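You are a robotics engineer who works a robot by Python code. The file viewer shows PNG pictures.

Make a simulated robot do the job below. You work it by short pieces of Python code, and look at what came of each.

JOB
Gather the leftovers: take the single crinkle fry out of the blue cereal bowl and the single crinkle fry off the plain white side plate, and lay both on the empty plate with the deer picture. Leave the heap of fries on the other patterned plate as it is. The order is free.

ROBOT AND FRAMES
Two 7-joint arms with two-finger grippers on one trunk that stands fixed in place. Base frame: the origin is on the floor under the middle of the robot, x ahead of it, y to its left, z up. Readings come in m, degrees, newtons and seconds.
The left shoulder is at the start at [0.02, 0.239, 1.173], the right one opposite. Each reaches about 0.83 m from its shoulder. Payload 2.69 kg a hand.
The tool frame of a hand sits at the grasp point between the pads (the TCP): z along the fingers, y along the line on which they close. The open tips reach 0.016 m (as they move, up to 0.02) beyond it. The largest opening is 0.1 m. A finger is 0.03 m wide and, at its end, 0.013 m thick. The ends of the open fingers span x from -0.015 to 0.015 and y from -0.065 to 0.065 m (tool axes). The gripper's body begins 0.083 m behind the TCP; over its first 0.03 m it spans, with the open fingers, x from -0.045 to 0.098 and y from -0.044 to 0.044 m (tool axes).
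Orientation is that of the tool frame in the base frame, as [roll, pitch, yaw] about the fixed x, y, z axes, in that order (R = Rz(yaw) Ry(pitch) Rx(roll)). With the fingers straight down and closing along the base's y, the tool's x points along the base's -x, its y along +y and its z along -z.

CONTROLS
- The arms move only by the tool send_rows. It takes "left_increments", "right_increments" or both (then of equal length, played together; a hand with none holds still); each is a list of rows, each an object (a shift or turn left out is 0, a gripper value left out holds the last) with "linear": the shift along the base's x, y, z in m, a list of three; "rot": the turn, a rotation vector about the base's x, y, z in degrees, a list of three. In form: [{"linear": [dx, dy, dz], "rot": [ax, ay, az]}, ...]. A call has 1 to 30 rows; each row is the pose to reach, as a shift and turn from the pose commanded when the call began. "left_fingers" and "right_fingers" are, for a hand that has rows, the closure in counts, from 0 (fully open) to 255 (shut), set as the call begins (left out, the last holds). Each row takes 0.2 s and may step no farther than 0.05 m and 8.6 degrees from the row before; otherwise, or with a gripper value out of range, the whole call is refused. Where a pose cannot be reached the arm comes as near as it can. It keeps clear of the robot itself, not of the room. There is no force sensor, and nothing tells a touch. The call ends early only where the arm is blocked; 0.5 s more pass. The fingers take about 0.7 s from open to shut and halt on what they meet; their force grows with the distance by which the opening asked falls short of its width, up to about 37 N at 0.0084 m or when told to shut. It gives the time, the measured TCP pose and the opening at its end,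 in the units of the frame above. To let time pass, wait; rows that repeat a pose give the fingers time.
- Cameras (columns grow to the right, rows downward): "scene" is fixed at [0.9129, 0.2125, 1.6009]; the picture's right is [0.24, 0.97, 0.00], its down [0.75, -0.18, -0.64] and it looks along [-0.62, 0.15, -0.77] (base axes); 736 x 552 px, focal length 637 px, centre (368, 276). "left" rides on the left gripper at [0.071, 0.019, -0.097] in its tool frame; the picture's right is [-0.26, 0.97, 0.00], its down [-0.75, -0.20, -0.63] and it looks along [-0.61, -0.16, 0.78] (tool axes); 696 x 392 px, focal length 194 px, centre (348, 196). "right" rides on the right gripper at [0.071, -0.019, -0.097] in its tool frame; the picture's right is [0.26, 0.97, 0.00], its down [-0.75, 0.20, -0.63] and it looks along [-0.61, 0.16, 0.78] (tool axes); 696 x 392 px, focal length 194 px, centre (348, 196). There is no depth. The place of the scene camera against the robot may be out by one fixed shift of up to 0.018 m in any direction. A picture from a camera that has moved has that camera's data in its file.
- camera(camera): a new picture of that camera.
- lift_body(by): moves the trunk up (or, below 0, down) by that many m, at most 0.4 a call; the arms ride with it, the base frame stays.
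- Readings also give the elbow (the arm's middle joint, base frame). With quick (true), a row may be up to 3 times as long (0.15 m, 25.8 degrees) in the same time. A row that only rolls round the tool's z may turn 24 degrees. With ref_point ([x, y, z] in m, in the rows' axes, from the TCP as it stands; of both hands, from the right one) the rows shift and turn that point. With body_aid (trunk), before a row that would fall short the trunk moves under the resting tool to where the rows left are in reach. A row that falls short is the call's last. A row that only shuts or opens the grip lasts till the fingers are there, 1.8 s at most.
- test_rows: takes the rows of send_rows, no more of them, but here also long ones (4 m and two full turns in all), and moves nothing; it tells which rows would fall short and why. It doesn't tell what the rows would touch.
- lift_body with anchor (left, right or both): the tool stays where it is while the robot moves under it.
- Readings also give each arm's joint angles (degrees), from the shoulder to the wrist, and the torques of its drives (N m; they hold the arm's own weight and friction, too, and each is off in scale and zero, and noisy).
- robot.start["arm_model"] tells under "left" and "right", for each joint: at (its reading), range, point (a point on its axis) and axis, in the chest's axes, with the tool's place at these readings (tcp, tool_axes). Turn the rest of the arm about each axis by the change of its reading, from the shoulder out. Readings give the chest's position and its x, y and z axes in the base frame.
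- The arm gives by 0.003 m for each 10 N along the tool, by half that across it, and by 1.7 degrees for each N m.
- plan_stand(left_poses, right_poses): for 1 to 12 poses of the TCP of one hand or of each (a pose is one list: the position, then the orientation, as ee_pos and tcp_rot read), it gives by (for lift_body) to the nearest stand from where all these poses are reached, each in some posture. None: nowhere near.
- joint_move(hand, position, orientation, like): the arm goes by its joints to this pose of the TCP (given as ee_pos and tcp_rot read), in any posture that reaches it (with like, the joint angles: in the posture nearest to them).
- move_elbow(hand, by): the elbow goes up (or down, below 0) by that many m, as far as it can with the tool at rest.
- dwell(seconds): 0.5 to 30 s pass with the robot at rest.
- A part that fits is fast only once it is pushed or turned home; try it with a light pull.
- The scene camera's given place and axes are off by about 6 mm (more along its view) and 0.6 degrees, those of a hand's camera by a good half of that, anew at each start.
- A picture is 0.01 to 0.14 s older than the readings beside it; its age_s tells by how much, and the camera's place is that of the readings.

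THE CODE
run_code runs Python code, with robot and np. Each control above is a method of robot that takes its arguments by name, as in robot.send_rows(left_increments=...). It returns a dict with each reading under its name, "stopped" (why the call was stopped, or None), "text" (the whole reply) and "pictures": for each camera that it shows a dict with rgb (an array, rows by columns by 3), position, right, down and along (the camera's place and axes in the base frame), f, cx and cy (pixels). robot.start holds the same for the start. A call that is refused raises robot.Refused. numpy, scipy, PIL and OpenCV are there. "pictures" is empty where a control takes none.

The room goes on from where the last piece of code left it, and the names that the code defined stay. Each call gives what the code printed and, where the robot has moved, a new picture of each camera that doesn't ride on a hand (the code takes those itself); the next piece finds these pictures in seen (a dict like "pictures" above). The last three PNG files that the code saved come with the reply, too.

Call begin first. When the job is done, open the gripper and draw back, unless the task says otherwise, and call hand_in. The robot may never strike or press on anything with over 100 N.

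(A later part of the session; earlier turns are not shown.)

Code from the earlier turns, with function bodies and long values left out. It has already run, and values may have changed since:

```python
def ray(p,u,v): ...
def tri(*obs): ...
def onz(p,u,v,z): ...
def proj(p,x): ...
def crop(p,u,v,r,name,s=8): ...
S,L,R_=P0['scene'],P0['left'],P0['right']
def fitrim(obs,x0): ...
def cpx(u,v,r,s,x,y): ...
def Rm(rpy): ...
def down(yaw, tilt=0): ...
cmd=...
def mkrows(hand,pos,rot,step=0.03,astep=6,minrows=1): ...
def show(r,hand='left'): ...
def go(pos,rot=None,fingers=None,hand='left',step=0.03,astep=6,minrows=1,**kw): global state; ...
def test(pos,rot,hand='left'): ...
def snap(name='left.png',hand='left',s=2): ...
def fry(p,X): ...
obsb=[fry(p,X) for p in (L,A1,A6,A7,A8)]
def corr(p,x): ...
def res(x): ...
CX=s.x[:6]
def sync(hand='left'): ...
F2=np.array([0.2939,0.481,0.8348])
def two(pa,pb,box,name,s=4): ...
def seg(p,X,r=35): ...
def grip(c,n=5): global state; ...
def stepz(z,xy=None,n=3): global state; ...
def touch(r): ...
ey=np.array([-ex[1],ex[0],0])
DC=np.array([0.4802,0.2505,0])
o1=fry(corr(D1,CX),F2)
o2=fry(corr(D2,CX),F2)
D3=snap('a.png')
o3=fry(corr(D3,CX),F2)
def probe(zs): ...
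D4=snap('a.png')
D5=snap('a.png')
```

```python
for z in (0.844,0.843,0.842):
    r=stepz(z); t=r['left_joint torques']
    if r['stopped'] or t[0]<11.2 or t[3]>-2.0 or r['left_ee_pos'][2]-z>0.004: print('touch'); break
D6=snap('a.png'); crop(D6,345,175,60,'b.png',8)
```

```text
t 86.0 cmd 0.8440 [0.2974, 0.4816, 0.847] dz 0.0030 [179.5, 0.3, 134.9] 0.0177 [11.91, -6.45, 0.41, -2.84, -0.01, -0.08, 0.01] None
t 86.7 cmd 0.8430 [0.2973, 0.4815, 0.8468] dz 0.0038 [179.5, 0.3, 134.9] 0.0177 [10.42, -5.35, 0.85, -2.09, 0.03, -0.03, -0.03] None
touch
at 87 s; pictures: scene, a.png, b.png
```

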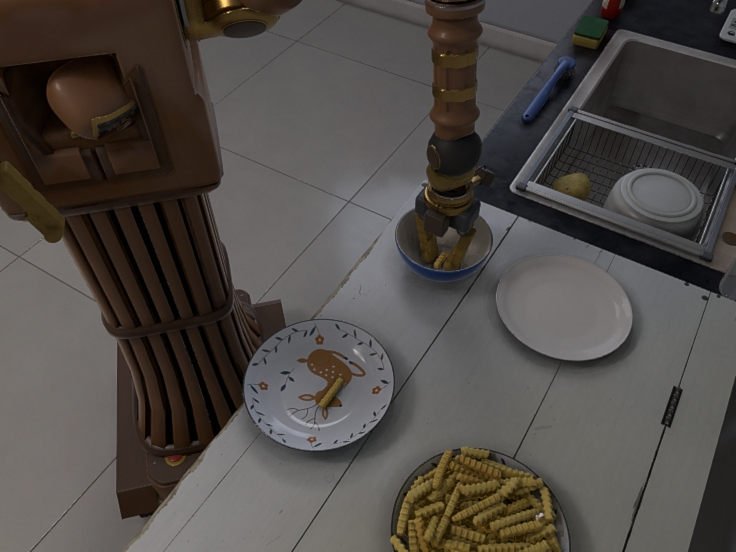

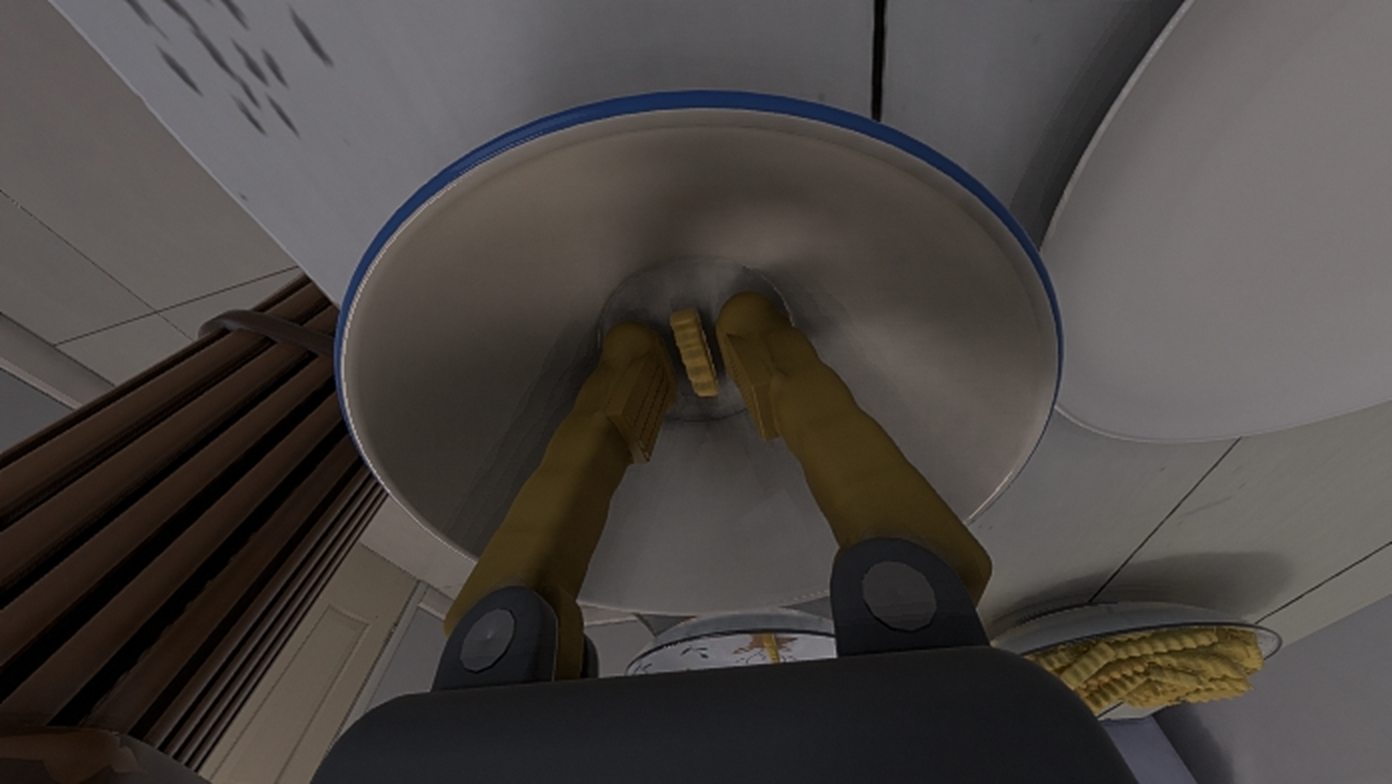

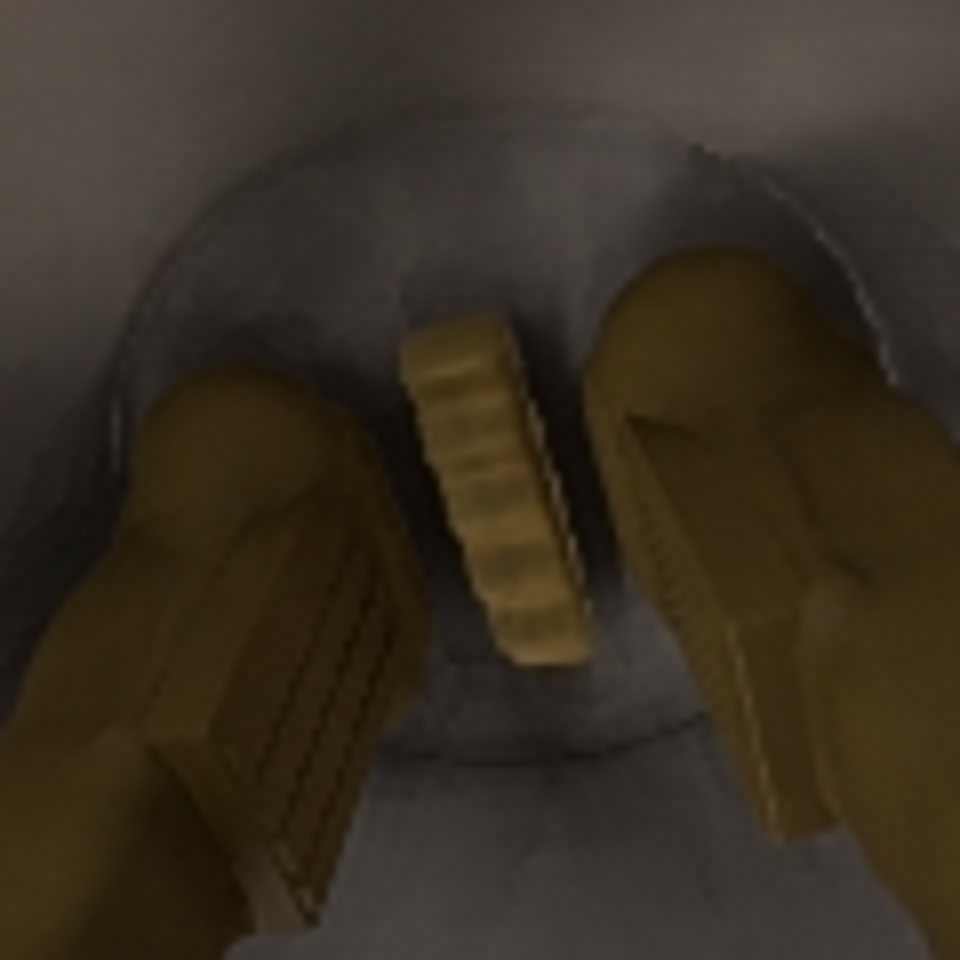

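```python
stepz(0.8445)
grip(222,n=2)
grip(244,n=2)
D7=snap('a.png'); crop(D7,345,175,60,'b.png',8)
```

```text
t 87.4 cmd 0.8445 [0.2974, 0.4816, 0.847] dz 0.0025 [179.5, 0.3, 134.9] 0.0177 [10.88, -7.02, 0.57, -1.97, 0.0, 0.04, 0.01] None
t 88.2 stopped None pos [0.2964, 0.4818, 0.8471] rot [179.6, 0.3, 134.9] w 0.0124 
  q [139.2, 37.8, -28.0, 117.7, -31.3, -9.6, -59.6] tau [12.01, -7.27, 0.72, -1.93, 0.02, -0.12, 0.01] elbow [0.2018, 0.447, 1.3447]
t 89.0 stopped None pos [0.2961, 0.4817, 0.8469] rot [179.8, 0.2, 135.0] w 0.0088 
  q [139.2, 37.9, -28.0, 117.6, -31.3, -9.8, -59.6] tau [12.94, -6.88, 0.28, -2.79, 0.0, -0.11, -0.04] elbow [0.1976, 0.4483, 1.3415]
at 89 s; pictures: scene, a.png, b.png
```

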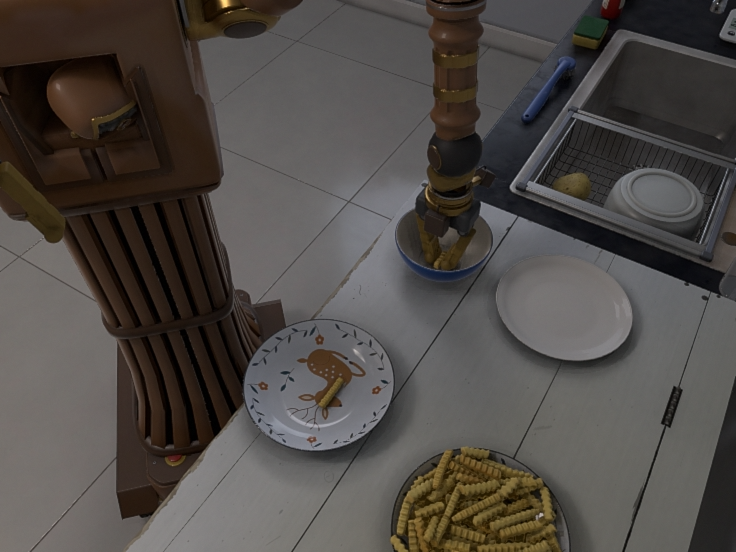

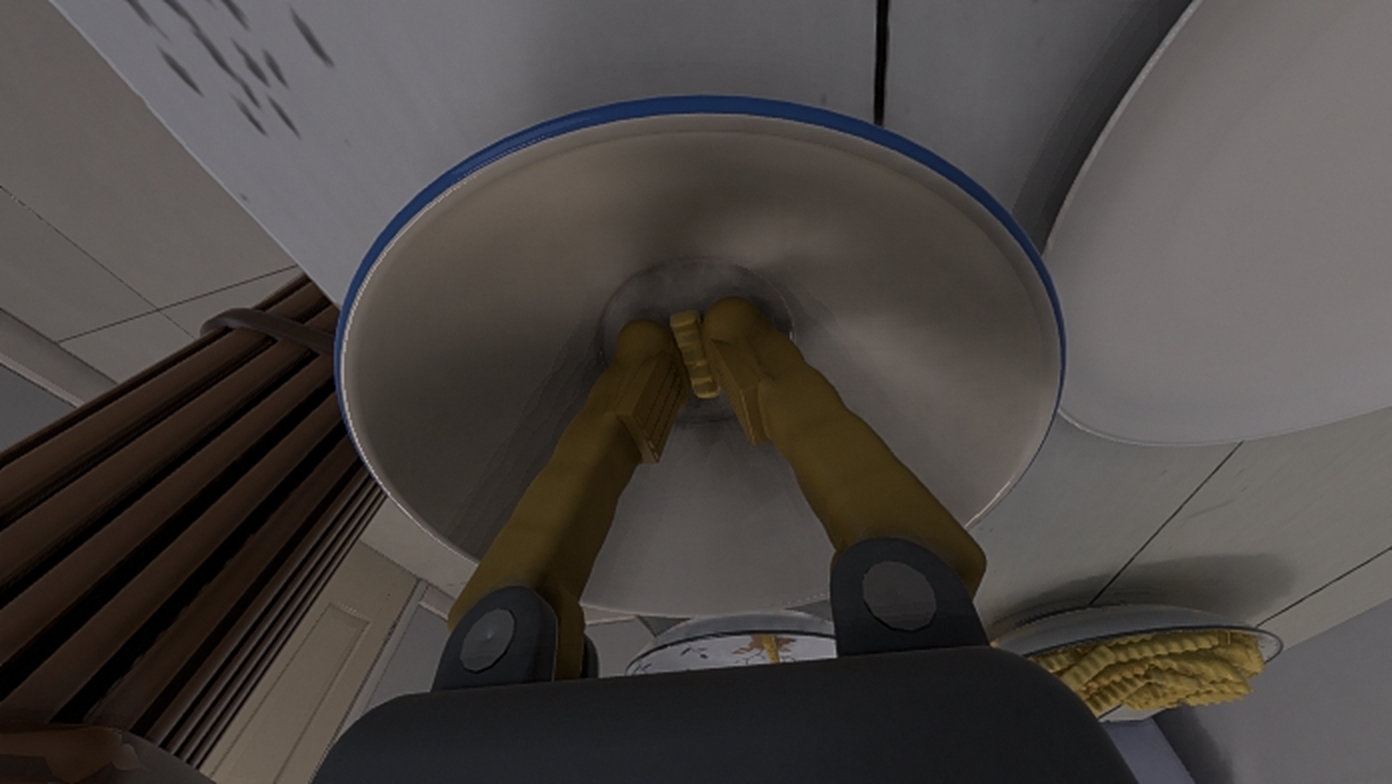

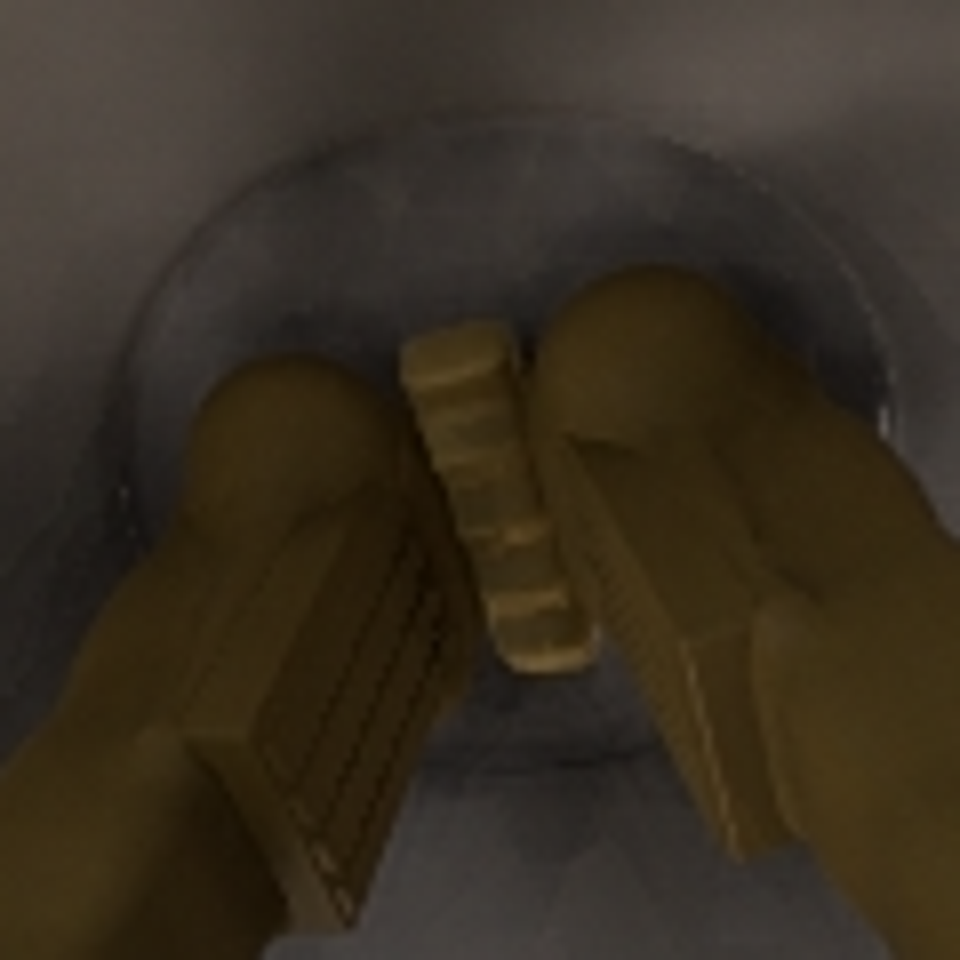

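```python
p=cmd['left'][0].copy(); p[2]=0.862
go(p,step=0.004)
D8=snap('a.png'); crop(D8,345,175,60,'b.png',8)
```

```text
t 90.4 stopped None pos [0.2959, 0.4818, 0.8627] rot [179.7, 0.2, 135.0] w 0.0088 
  q [143.0, 37.1, -29.4, 118.7, -31.2, -12.0, -60.0] tau [12.53, -8.08, 0.56, -2.67, 0.03, -0.1, -0.02] elbow [0.1885, 0.4453, 1.3576]
at 90 s; pictures: scene, a.png, b.png
```

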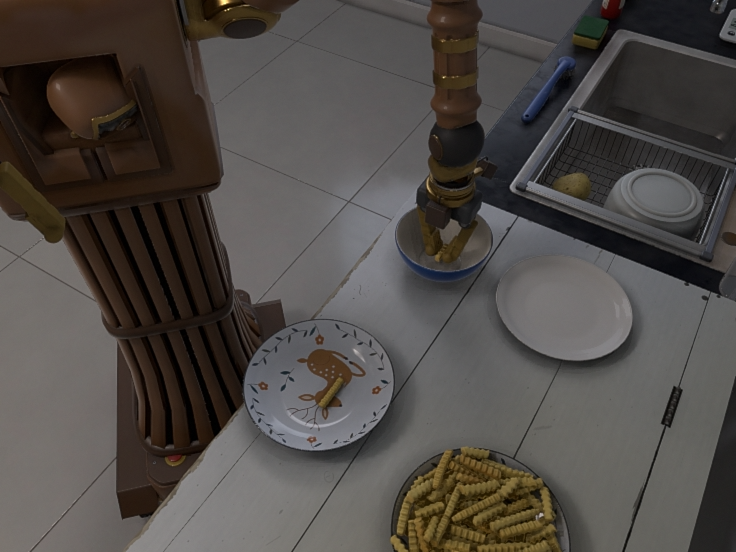

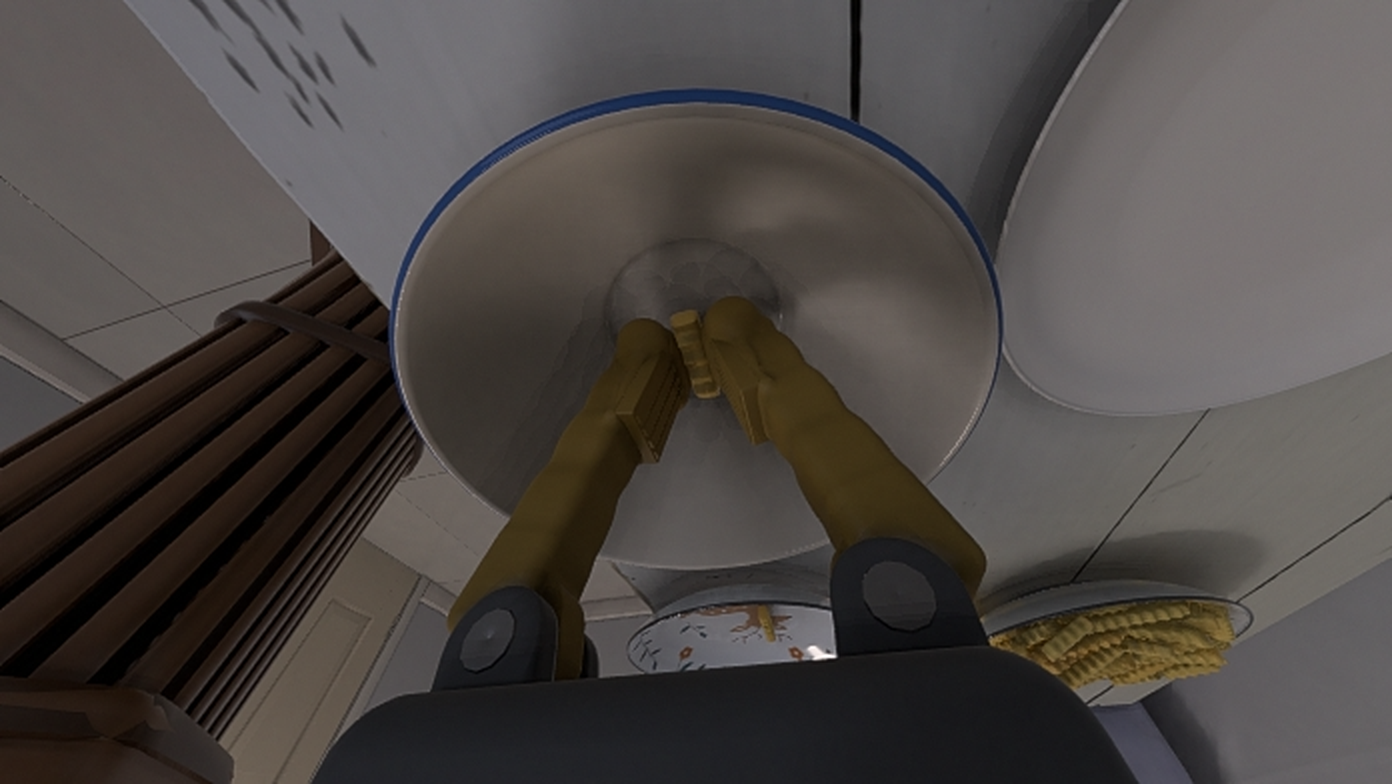

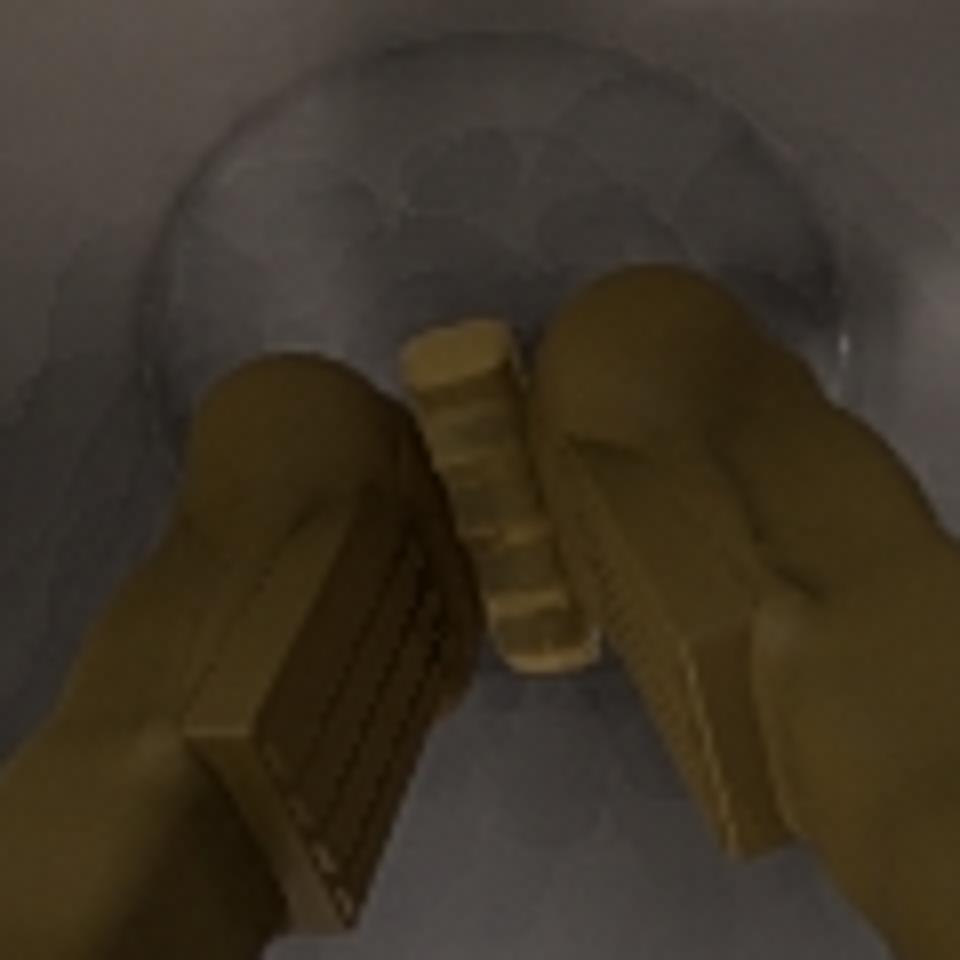

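```python
p=cmd['left'][0].copy(); p[2]=0.945
go(p,step=0.015)
go([0.42,0.38,0.945],step=0.025)
p=DC-0.020*ey; p[2]=0.92
go(p,step=0.025)
p[2]=0.868
go(p,step=0.012)
E1=snap('a.png')
```

```text
t 92.0 stopped None pos [0.2978, 0.482, 0.9462] rot [179.7, 0.3, 135.0] w 0.0088 
  q [159.8, 32.2, -34.2, 121.9, -29.6, -24.4, -62.0] tau [11.09, -9.14, 1.35, -4.06, 0.05, -0.11, -0.02] elbow [0.1334, 0.4238, 1.4129]
t 94.0 stopped None pos [0.4203, 0.3798, 0.9465] rot [179.8, 0.1, 135.0] w 0.0088 
  q [143.5, 20.8, -10.0, 109.9, -19.9, -30.2, -48.5] tau [17.14, -3.9, 1.55, -5.22, -0.02, 0.08, -0.05] elbow [0.2216, 0.3599, 1.3995]
t 96.0 stopped None pos [0.4654, 0.2359, 0.9225] rot [179.8, 0.1, 135.0] w 0.0088 
  q [134.2, 4.1, 3.9, 104.5, -11.8, -29.0, -34.9] tau [19.58, 0.2, 0.87, -5.01, -0.08, 0.04, -0.05] elbow [0.2709, 0.2571, 1.3775]
t 97.5 stopped None pos [0.4663, 0.2361, 0.8688] rot [179.8, 0.1, 135.0] w 0.0088 
  q [126.2, 3.4, 3.5, 102.1, -12.3, -23.4, -34.5] tau [19.44, -0.68, 0.44, -5.04, -0.06, 0.02, -0.01] elbow [0.2975, 0.2544, 1.3382]
at 97 s; pictures: scene, a.png
```

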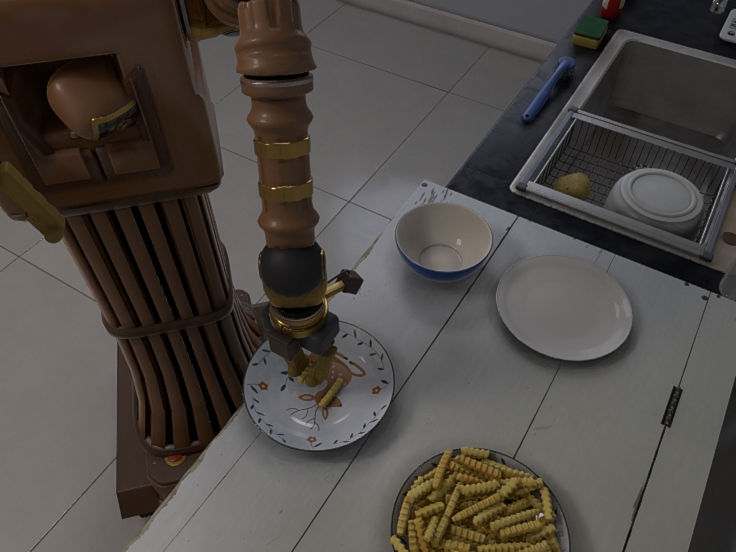

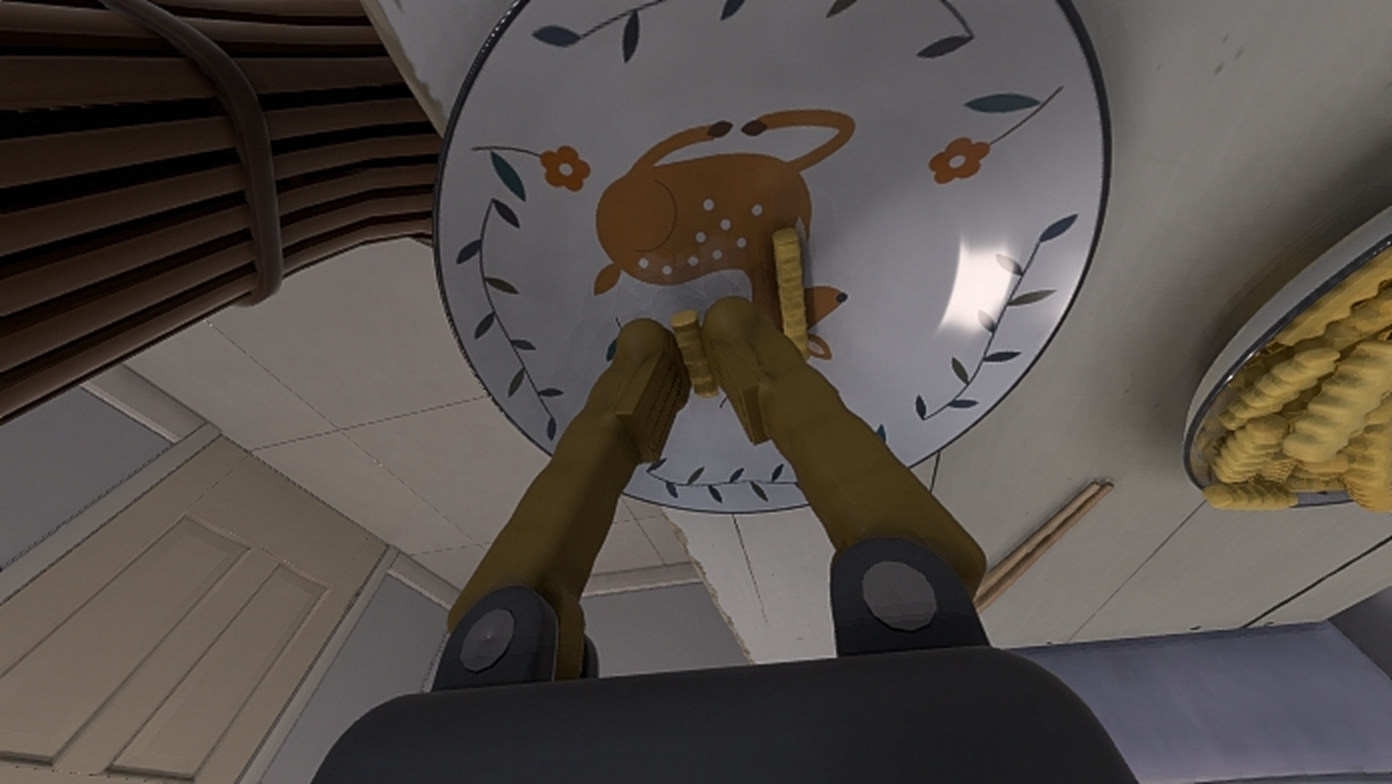

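```python
base=[]
for z in (0.856,0.852,0.849,0.847,0.846,0.845,0.844,0.843,0.842):
    r=stepz(z); t=np.array(r['left_joint torques'])
    if len(base)>=2:
        b=np.mean(base,0)
        if r['stopped'] or b[0]-t[0]>1.1 or t[3]-b[3]>0.9 or r['left_ee_pos'][2]-z>0.004: print('touch'); break
    base.append(t)
E2=snap('a.png')
```

```text
t 98.3 cmd 0.8560 [0.4664, 0.2357, 0.8577] dz 0.0017 [179.7, 0.2, 135.0] 0.0088 [19.91, -0.24, 0.58, -4.09, -0.02, 0.09, 0.0] None
t 99.0 cmd 0.8520 [0.4671, 0.2381, 0.8532] dz 0.0012 [179.8, 0.1, 135.0] 0.0088 [19.87, 0.27, 0.53, -4.54, -0.02, 0.03, 0.0] None
t 99.7 cmd 0.8490 [0.4677, 0.2372, 0.8513] dz 0.0023 [179.8, 0.1, 135.0] 0.0088 [19.61, -0.46, 0.66, -4.74, 0.0, 0.06, 0.03] None
t 100.6 cmd 0.8470 [0.4674, 0.2361, 0.8486] dz 0.0016 [179.8, 0.2, 135.0] 0.0088 [19.79, -0.39, 0.61, -4.13, 0.01, 0.08, 0.04] None
t 101.2 cmd 0.8460 [0.4668, 0.2381, 0.847] dz 0.0010 [179.8, 0.2, 135.0] 0.0088 [20.04, 0.44, 0.33, -4.54, -0.01, -0.07, -0.02] None
t 101.9 cmd 0.8450 [0.4667, 0.2364, 0.8464] dz 0.0014 [179.8, 0.2, 135.0] 0.0088 [19.97, -0.32, 0.72, -4.18, -0.03, -0.01, 0.01] None
t 102.6 cmd 0.8440 [0.466, 0.2368, 0.846] dz 0.0020 [179.8, 0.2, 135.0] 0.0088 [20.0, 0.65, 0.44, -4.47, -0.02, 0.01, 0.01] None
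t 103.3 cmd 0.8430 [0.4658, 0.2366, 0.8459] dz 0.0029 [179.7, 0.2, 135.0] 0.0088 [18.94, -0.47, 0.83, -3.39, 0.05, -0.16, 0.01] None
touch
at 103 s; pictures: scene, a.png
```

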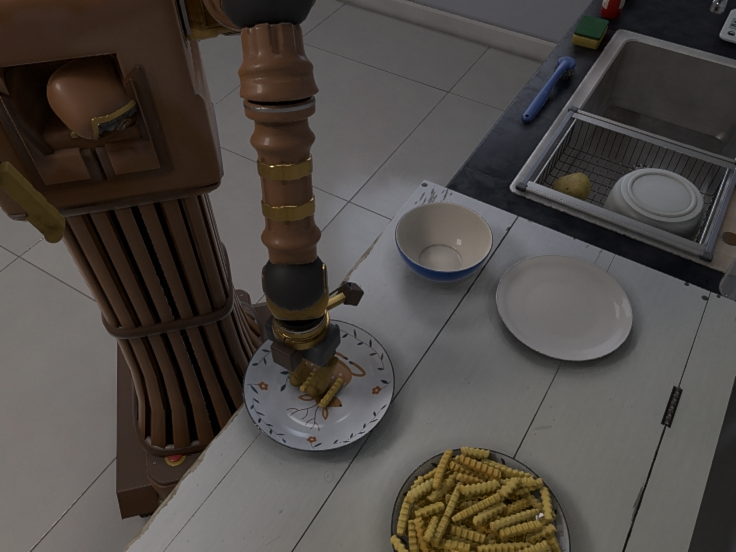

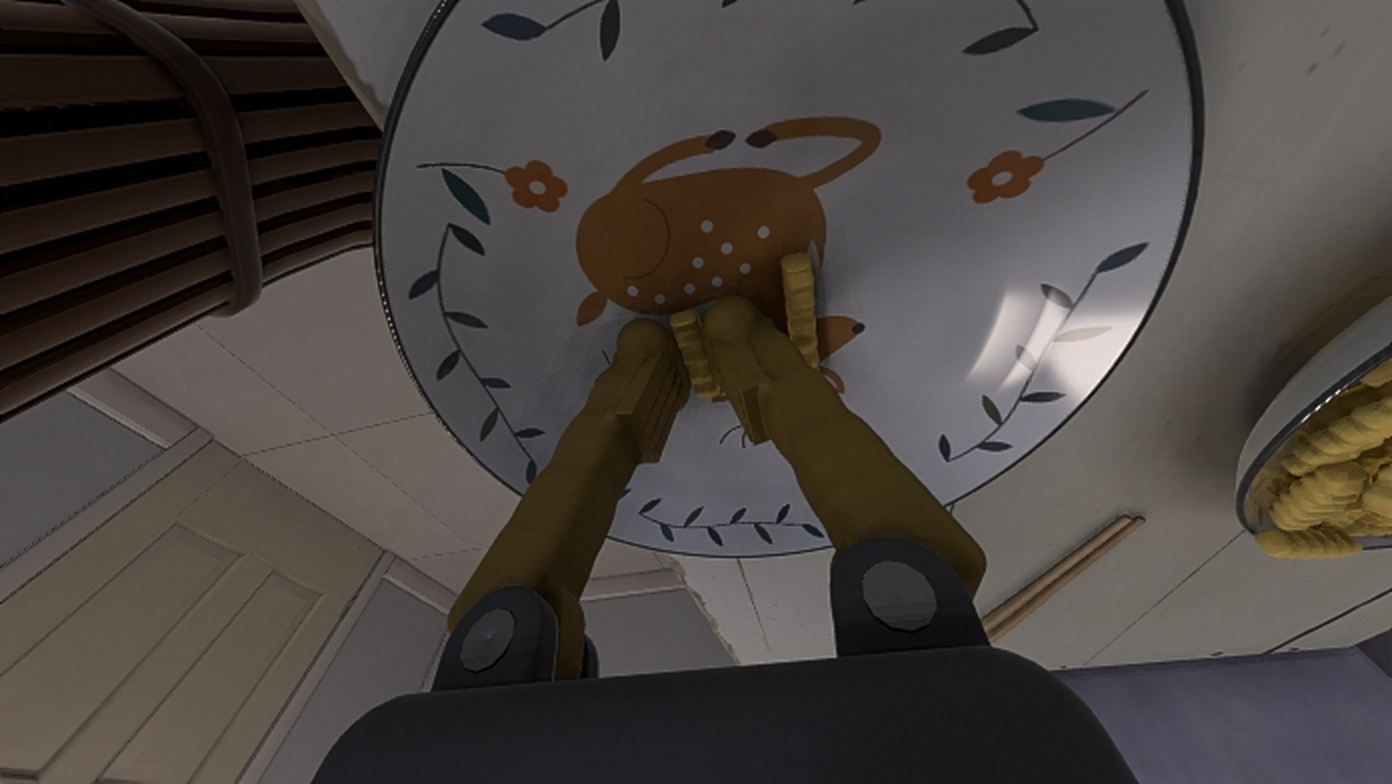

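```python
stepz(0.8448)
grip(220,n=2)
grip(205,n=2)
p=cmd['left'][0].copy(); p[2]=0.87; go(p,step=0.008)
p[2]=0.97; go(p,step=0.025)
grip(0,n=2)
E3=snap('a.png')
go([0.36,0.42,1.09],step=0.03)
robot.dwell(seconds=3)
S2=robot.camera(camera='scene')['pictures']['scene']
two(S,S2,(220,180,700,552),'b.png',2)
crop(S2,320,385,85,'c.png',6)
```

```text
t 104.2 cmd 0.8448 [0.4652, 0.2366, 0.8449] dz 0.0001 [179.8, 0.2, 135.0] 0.0088 [20.17, -0.41, 0.53, -4.48, 0.01, -0.1, -0.03] None
t 105.0 stopped None pos [0.4676, 0.2374, 0.8455] rot [179.9, 0.1, 135.0] w 0.0136 
  q [122.5, 3.2, 3.3, 100.2, -12.4, -21.6, -34.4] tau [20.13, 0.24, 0.52, -4.5, -0.03, 0.06, 0.01] elbow [0.3062, 0.2536, 1.3234]
t 105.8 stopped None pos [0.4671, 0.2353, 0.8471] rot [179.7, 0.5, 135.1] w 0.0198 
  q [122.7, 3.3, 3.3, 100.7, -12.4, -21.0, -34.4] tau [18.88, 0.42, 0.83, -4.3, 0.0, -0.15, -0.02] elbow [0.3064, 0.2581, 1.3231]
t 107.1 stopped None pos [0.4659, 0.2382, 0.8719] rot [179.7, 0.5, 135.0] w 0.0198 
  q [126.6, 3.7, 3.5, 102.4, -12.4, -23.3, -34.5] tau [20.49, 0.54, 0.76, -4.44, 0.0, -0.1, -0.02] elbow [0.295, 0.2585, 1.3412]
t 108.4 stopped None pos [0.4672, 0.236, 0.9723] rot [179.7, 0.5, 135.0] w 0.0198 
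  q [141.1, 5.0, 4.7, 105.0, -11.7, -35.3, -35.0] tau [18.25, -0.55, 1.05, -6.53, 0.0, -0.13, 0.01] elbow [0.2443, 0.2629, 1.4076]
t 109.6 stopped None pos [0.4673, 0.2359, 0.9713] rot [179.7, 0.4, 135.0] w 0.1 
  q [141.0, 5.0, 4.7, 105.0, -11.7, -35.4, -35.0] tau [17.85, -0.04, 1.02, -6.23, -0.04, 0.01, 0.03] elbow [0.2454, 0.2645, 1.4052]
t 112.0 stopped None pos [0.3637, 0.4211, 1.0919] rot [179.7, 0.5, 135.0] w 0.1 
  q [171.8, 22.7, -18.9, 113.9, -22.8, -51.1, -53.7] tau [10.35, -7.0, 2.54, -7.73, -0.06, -0.16, 0.0] elbow [0.0885, 0.3724, 1.4606]
at 115 s; pictures: scene, a.png, b.png, c.png
```

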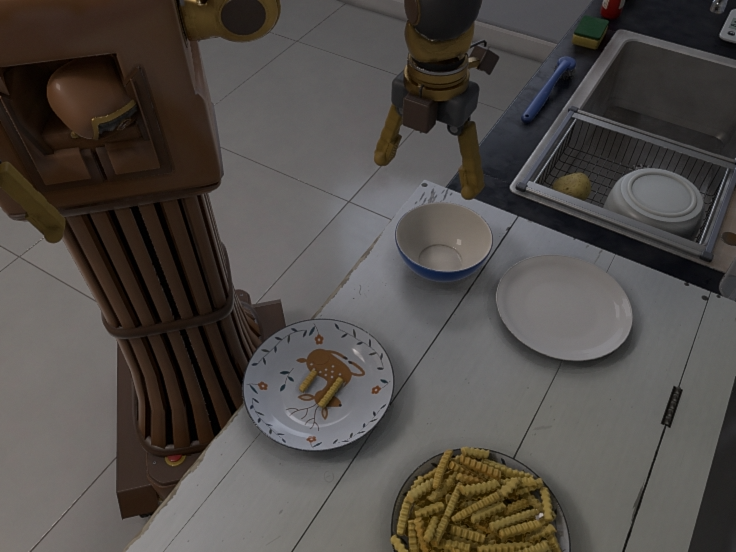

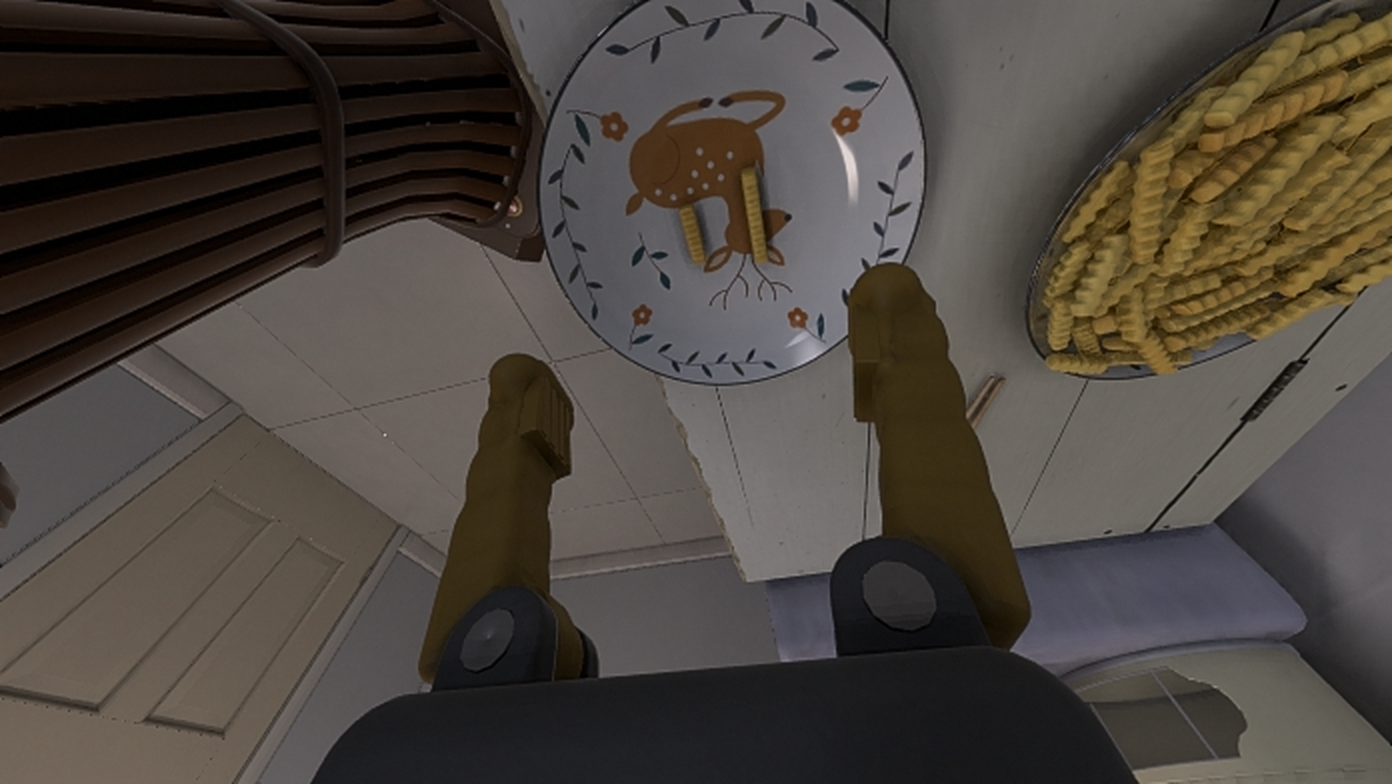

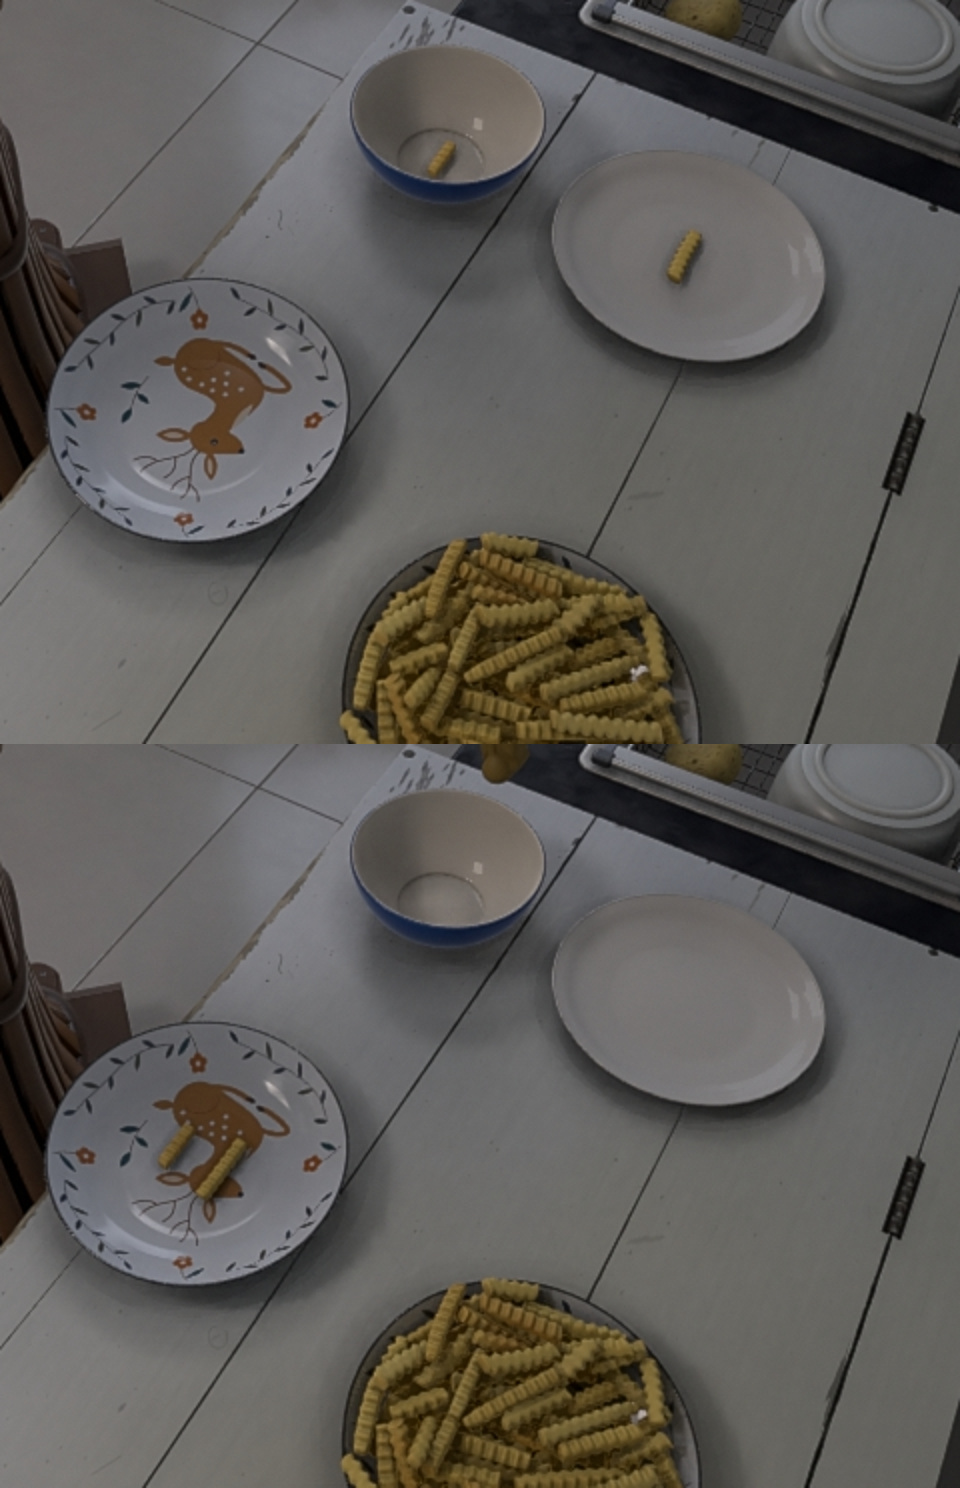

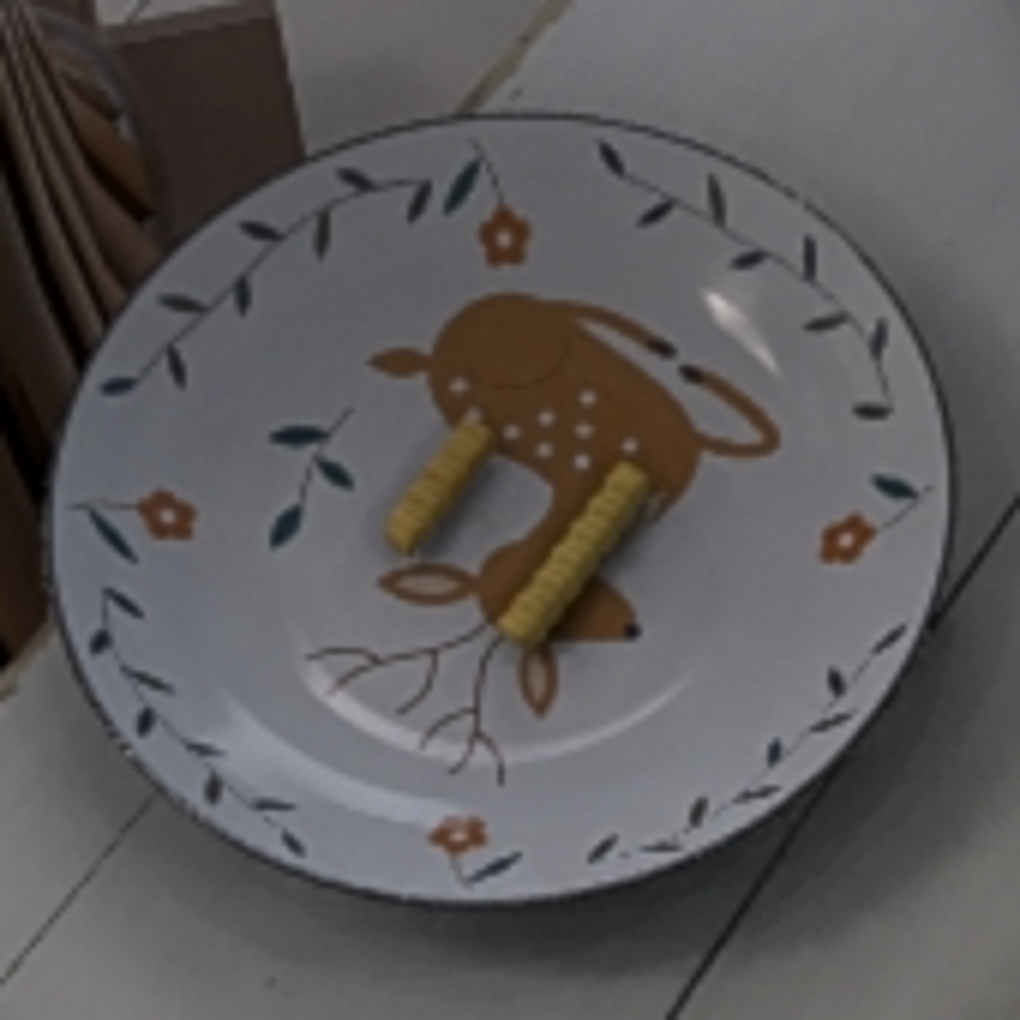

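Request:
hand_in()

```text
Handed in.
```

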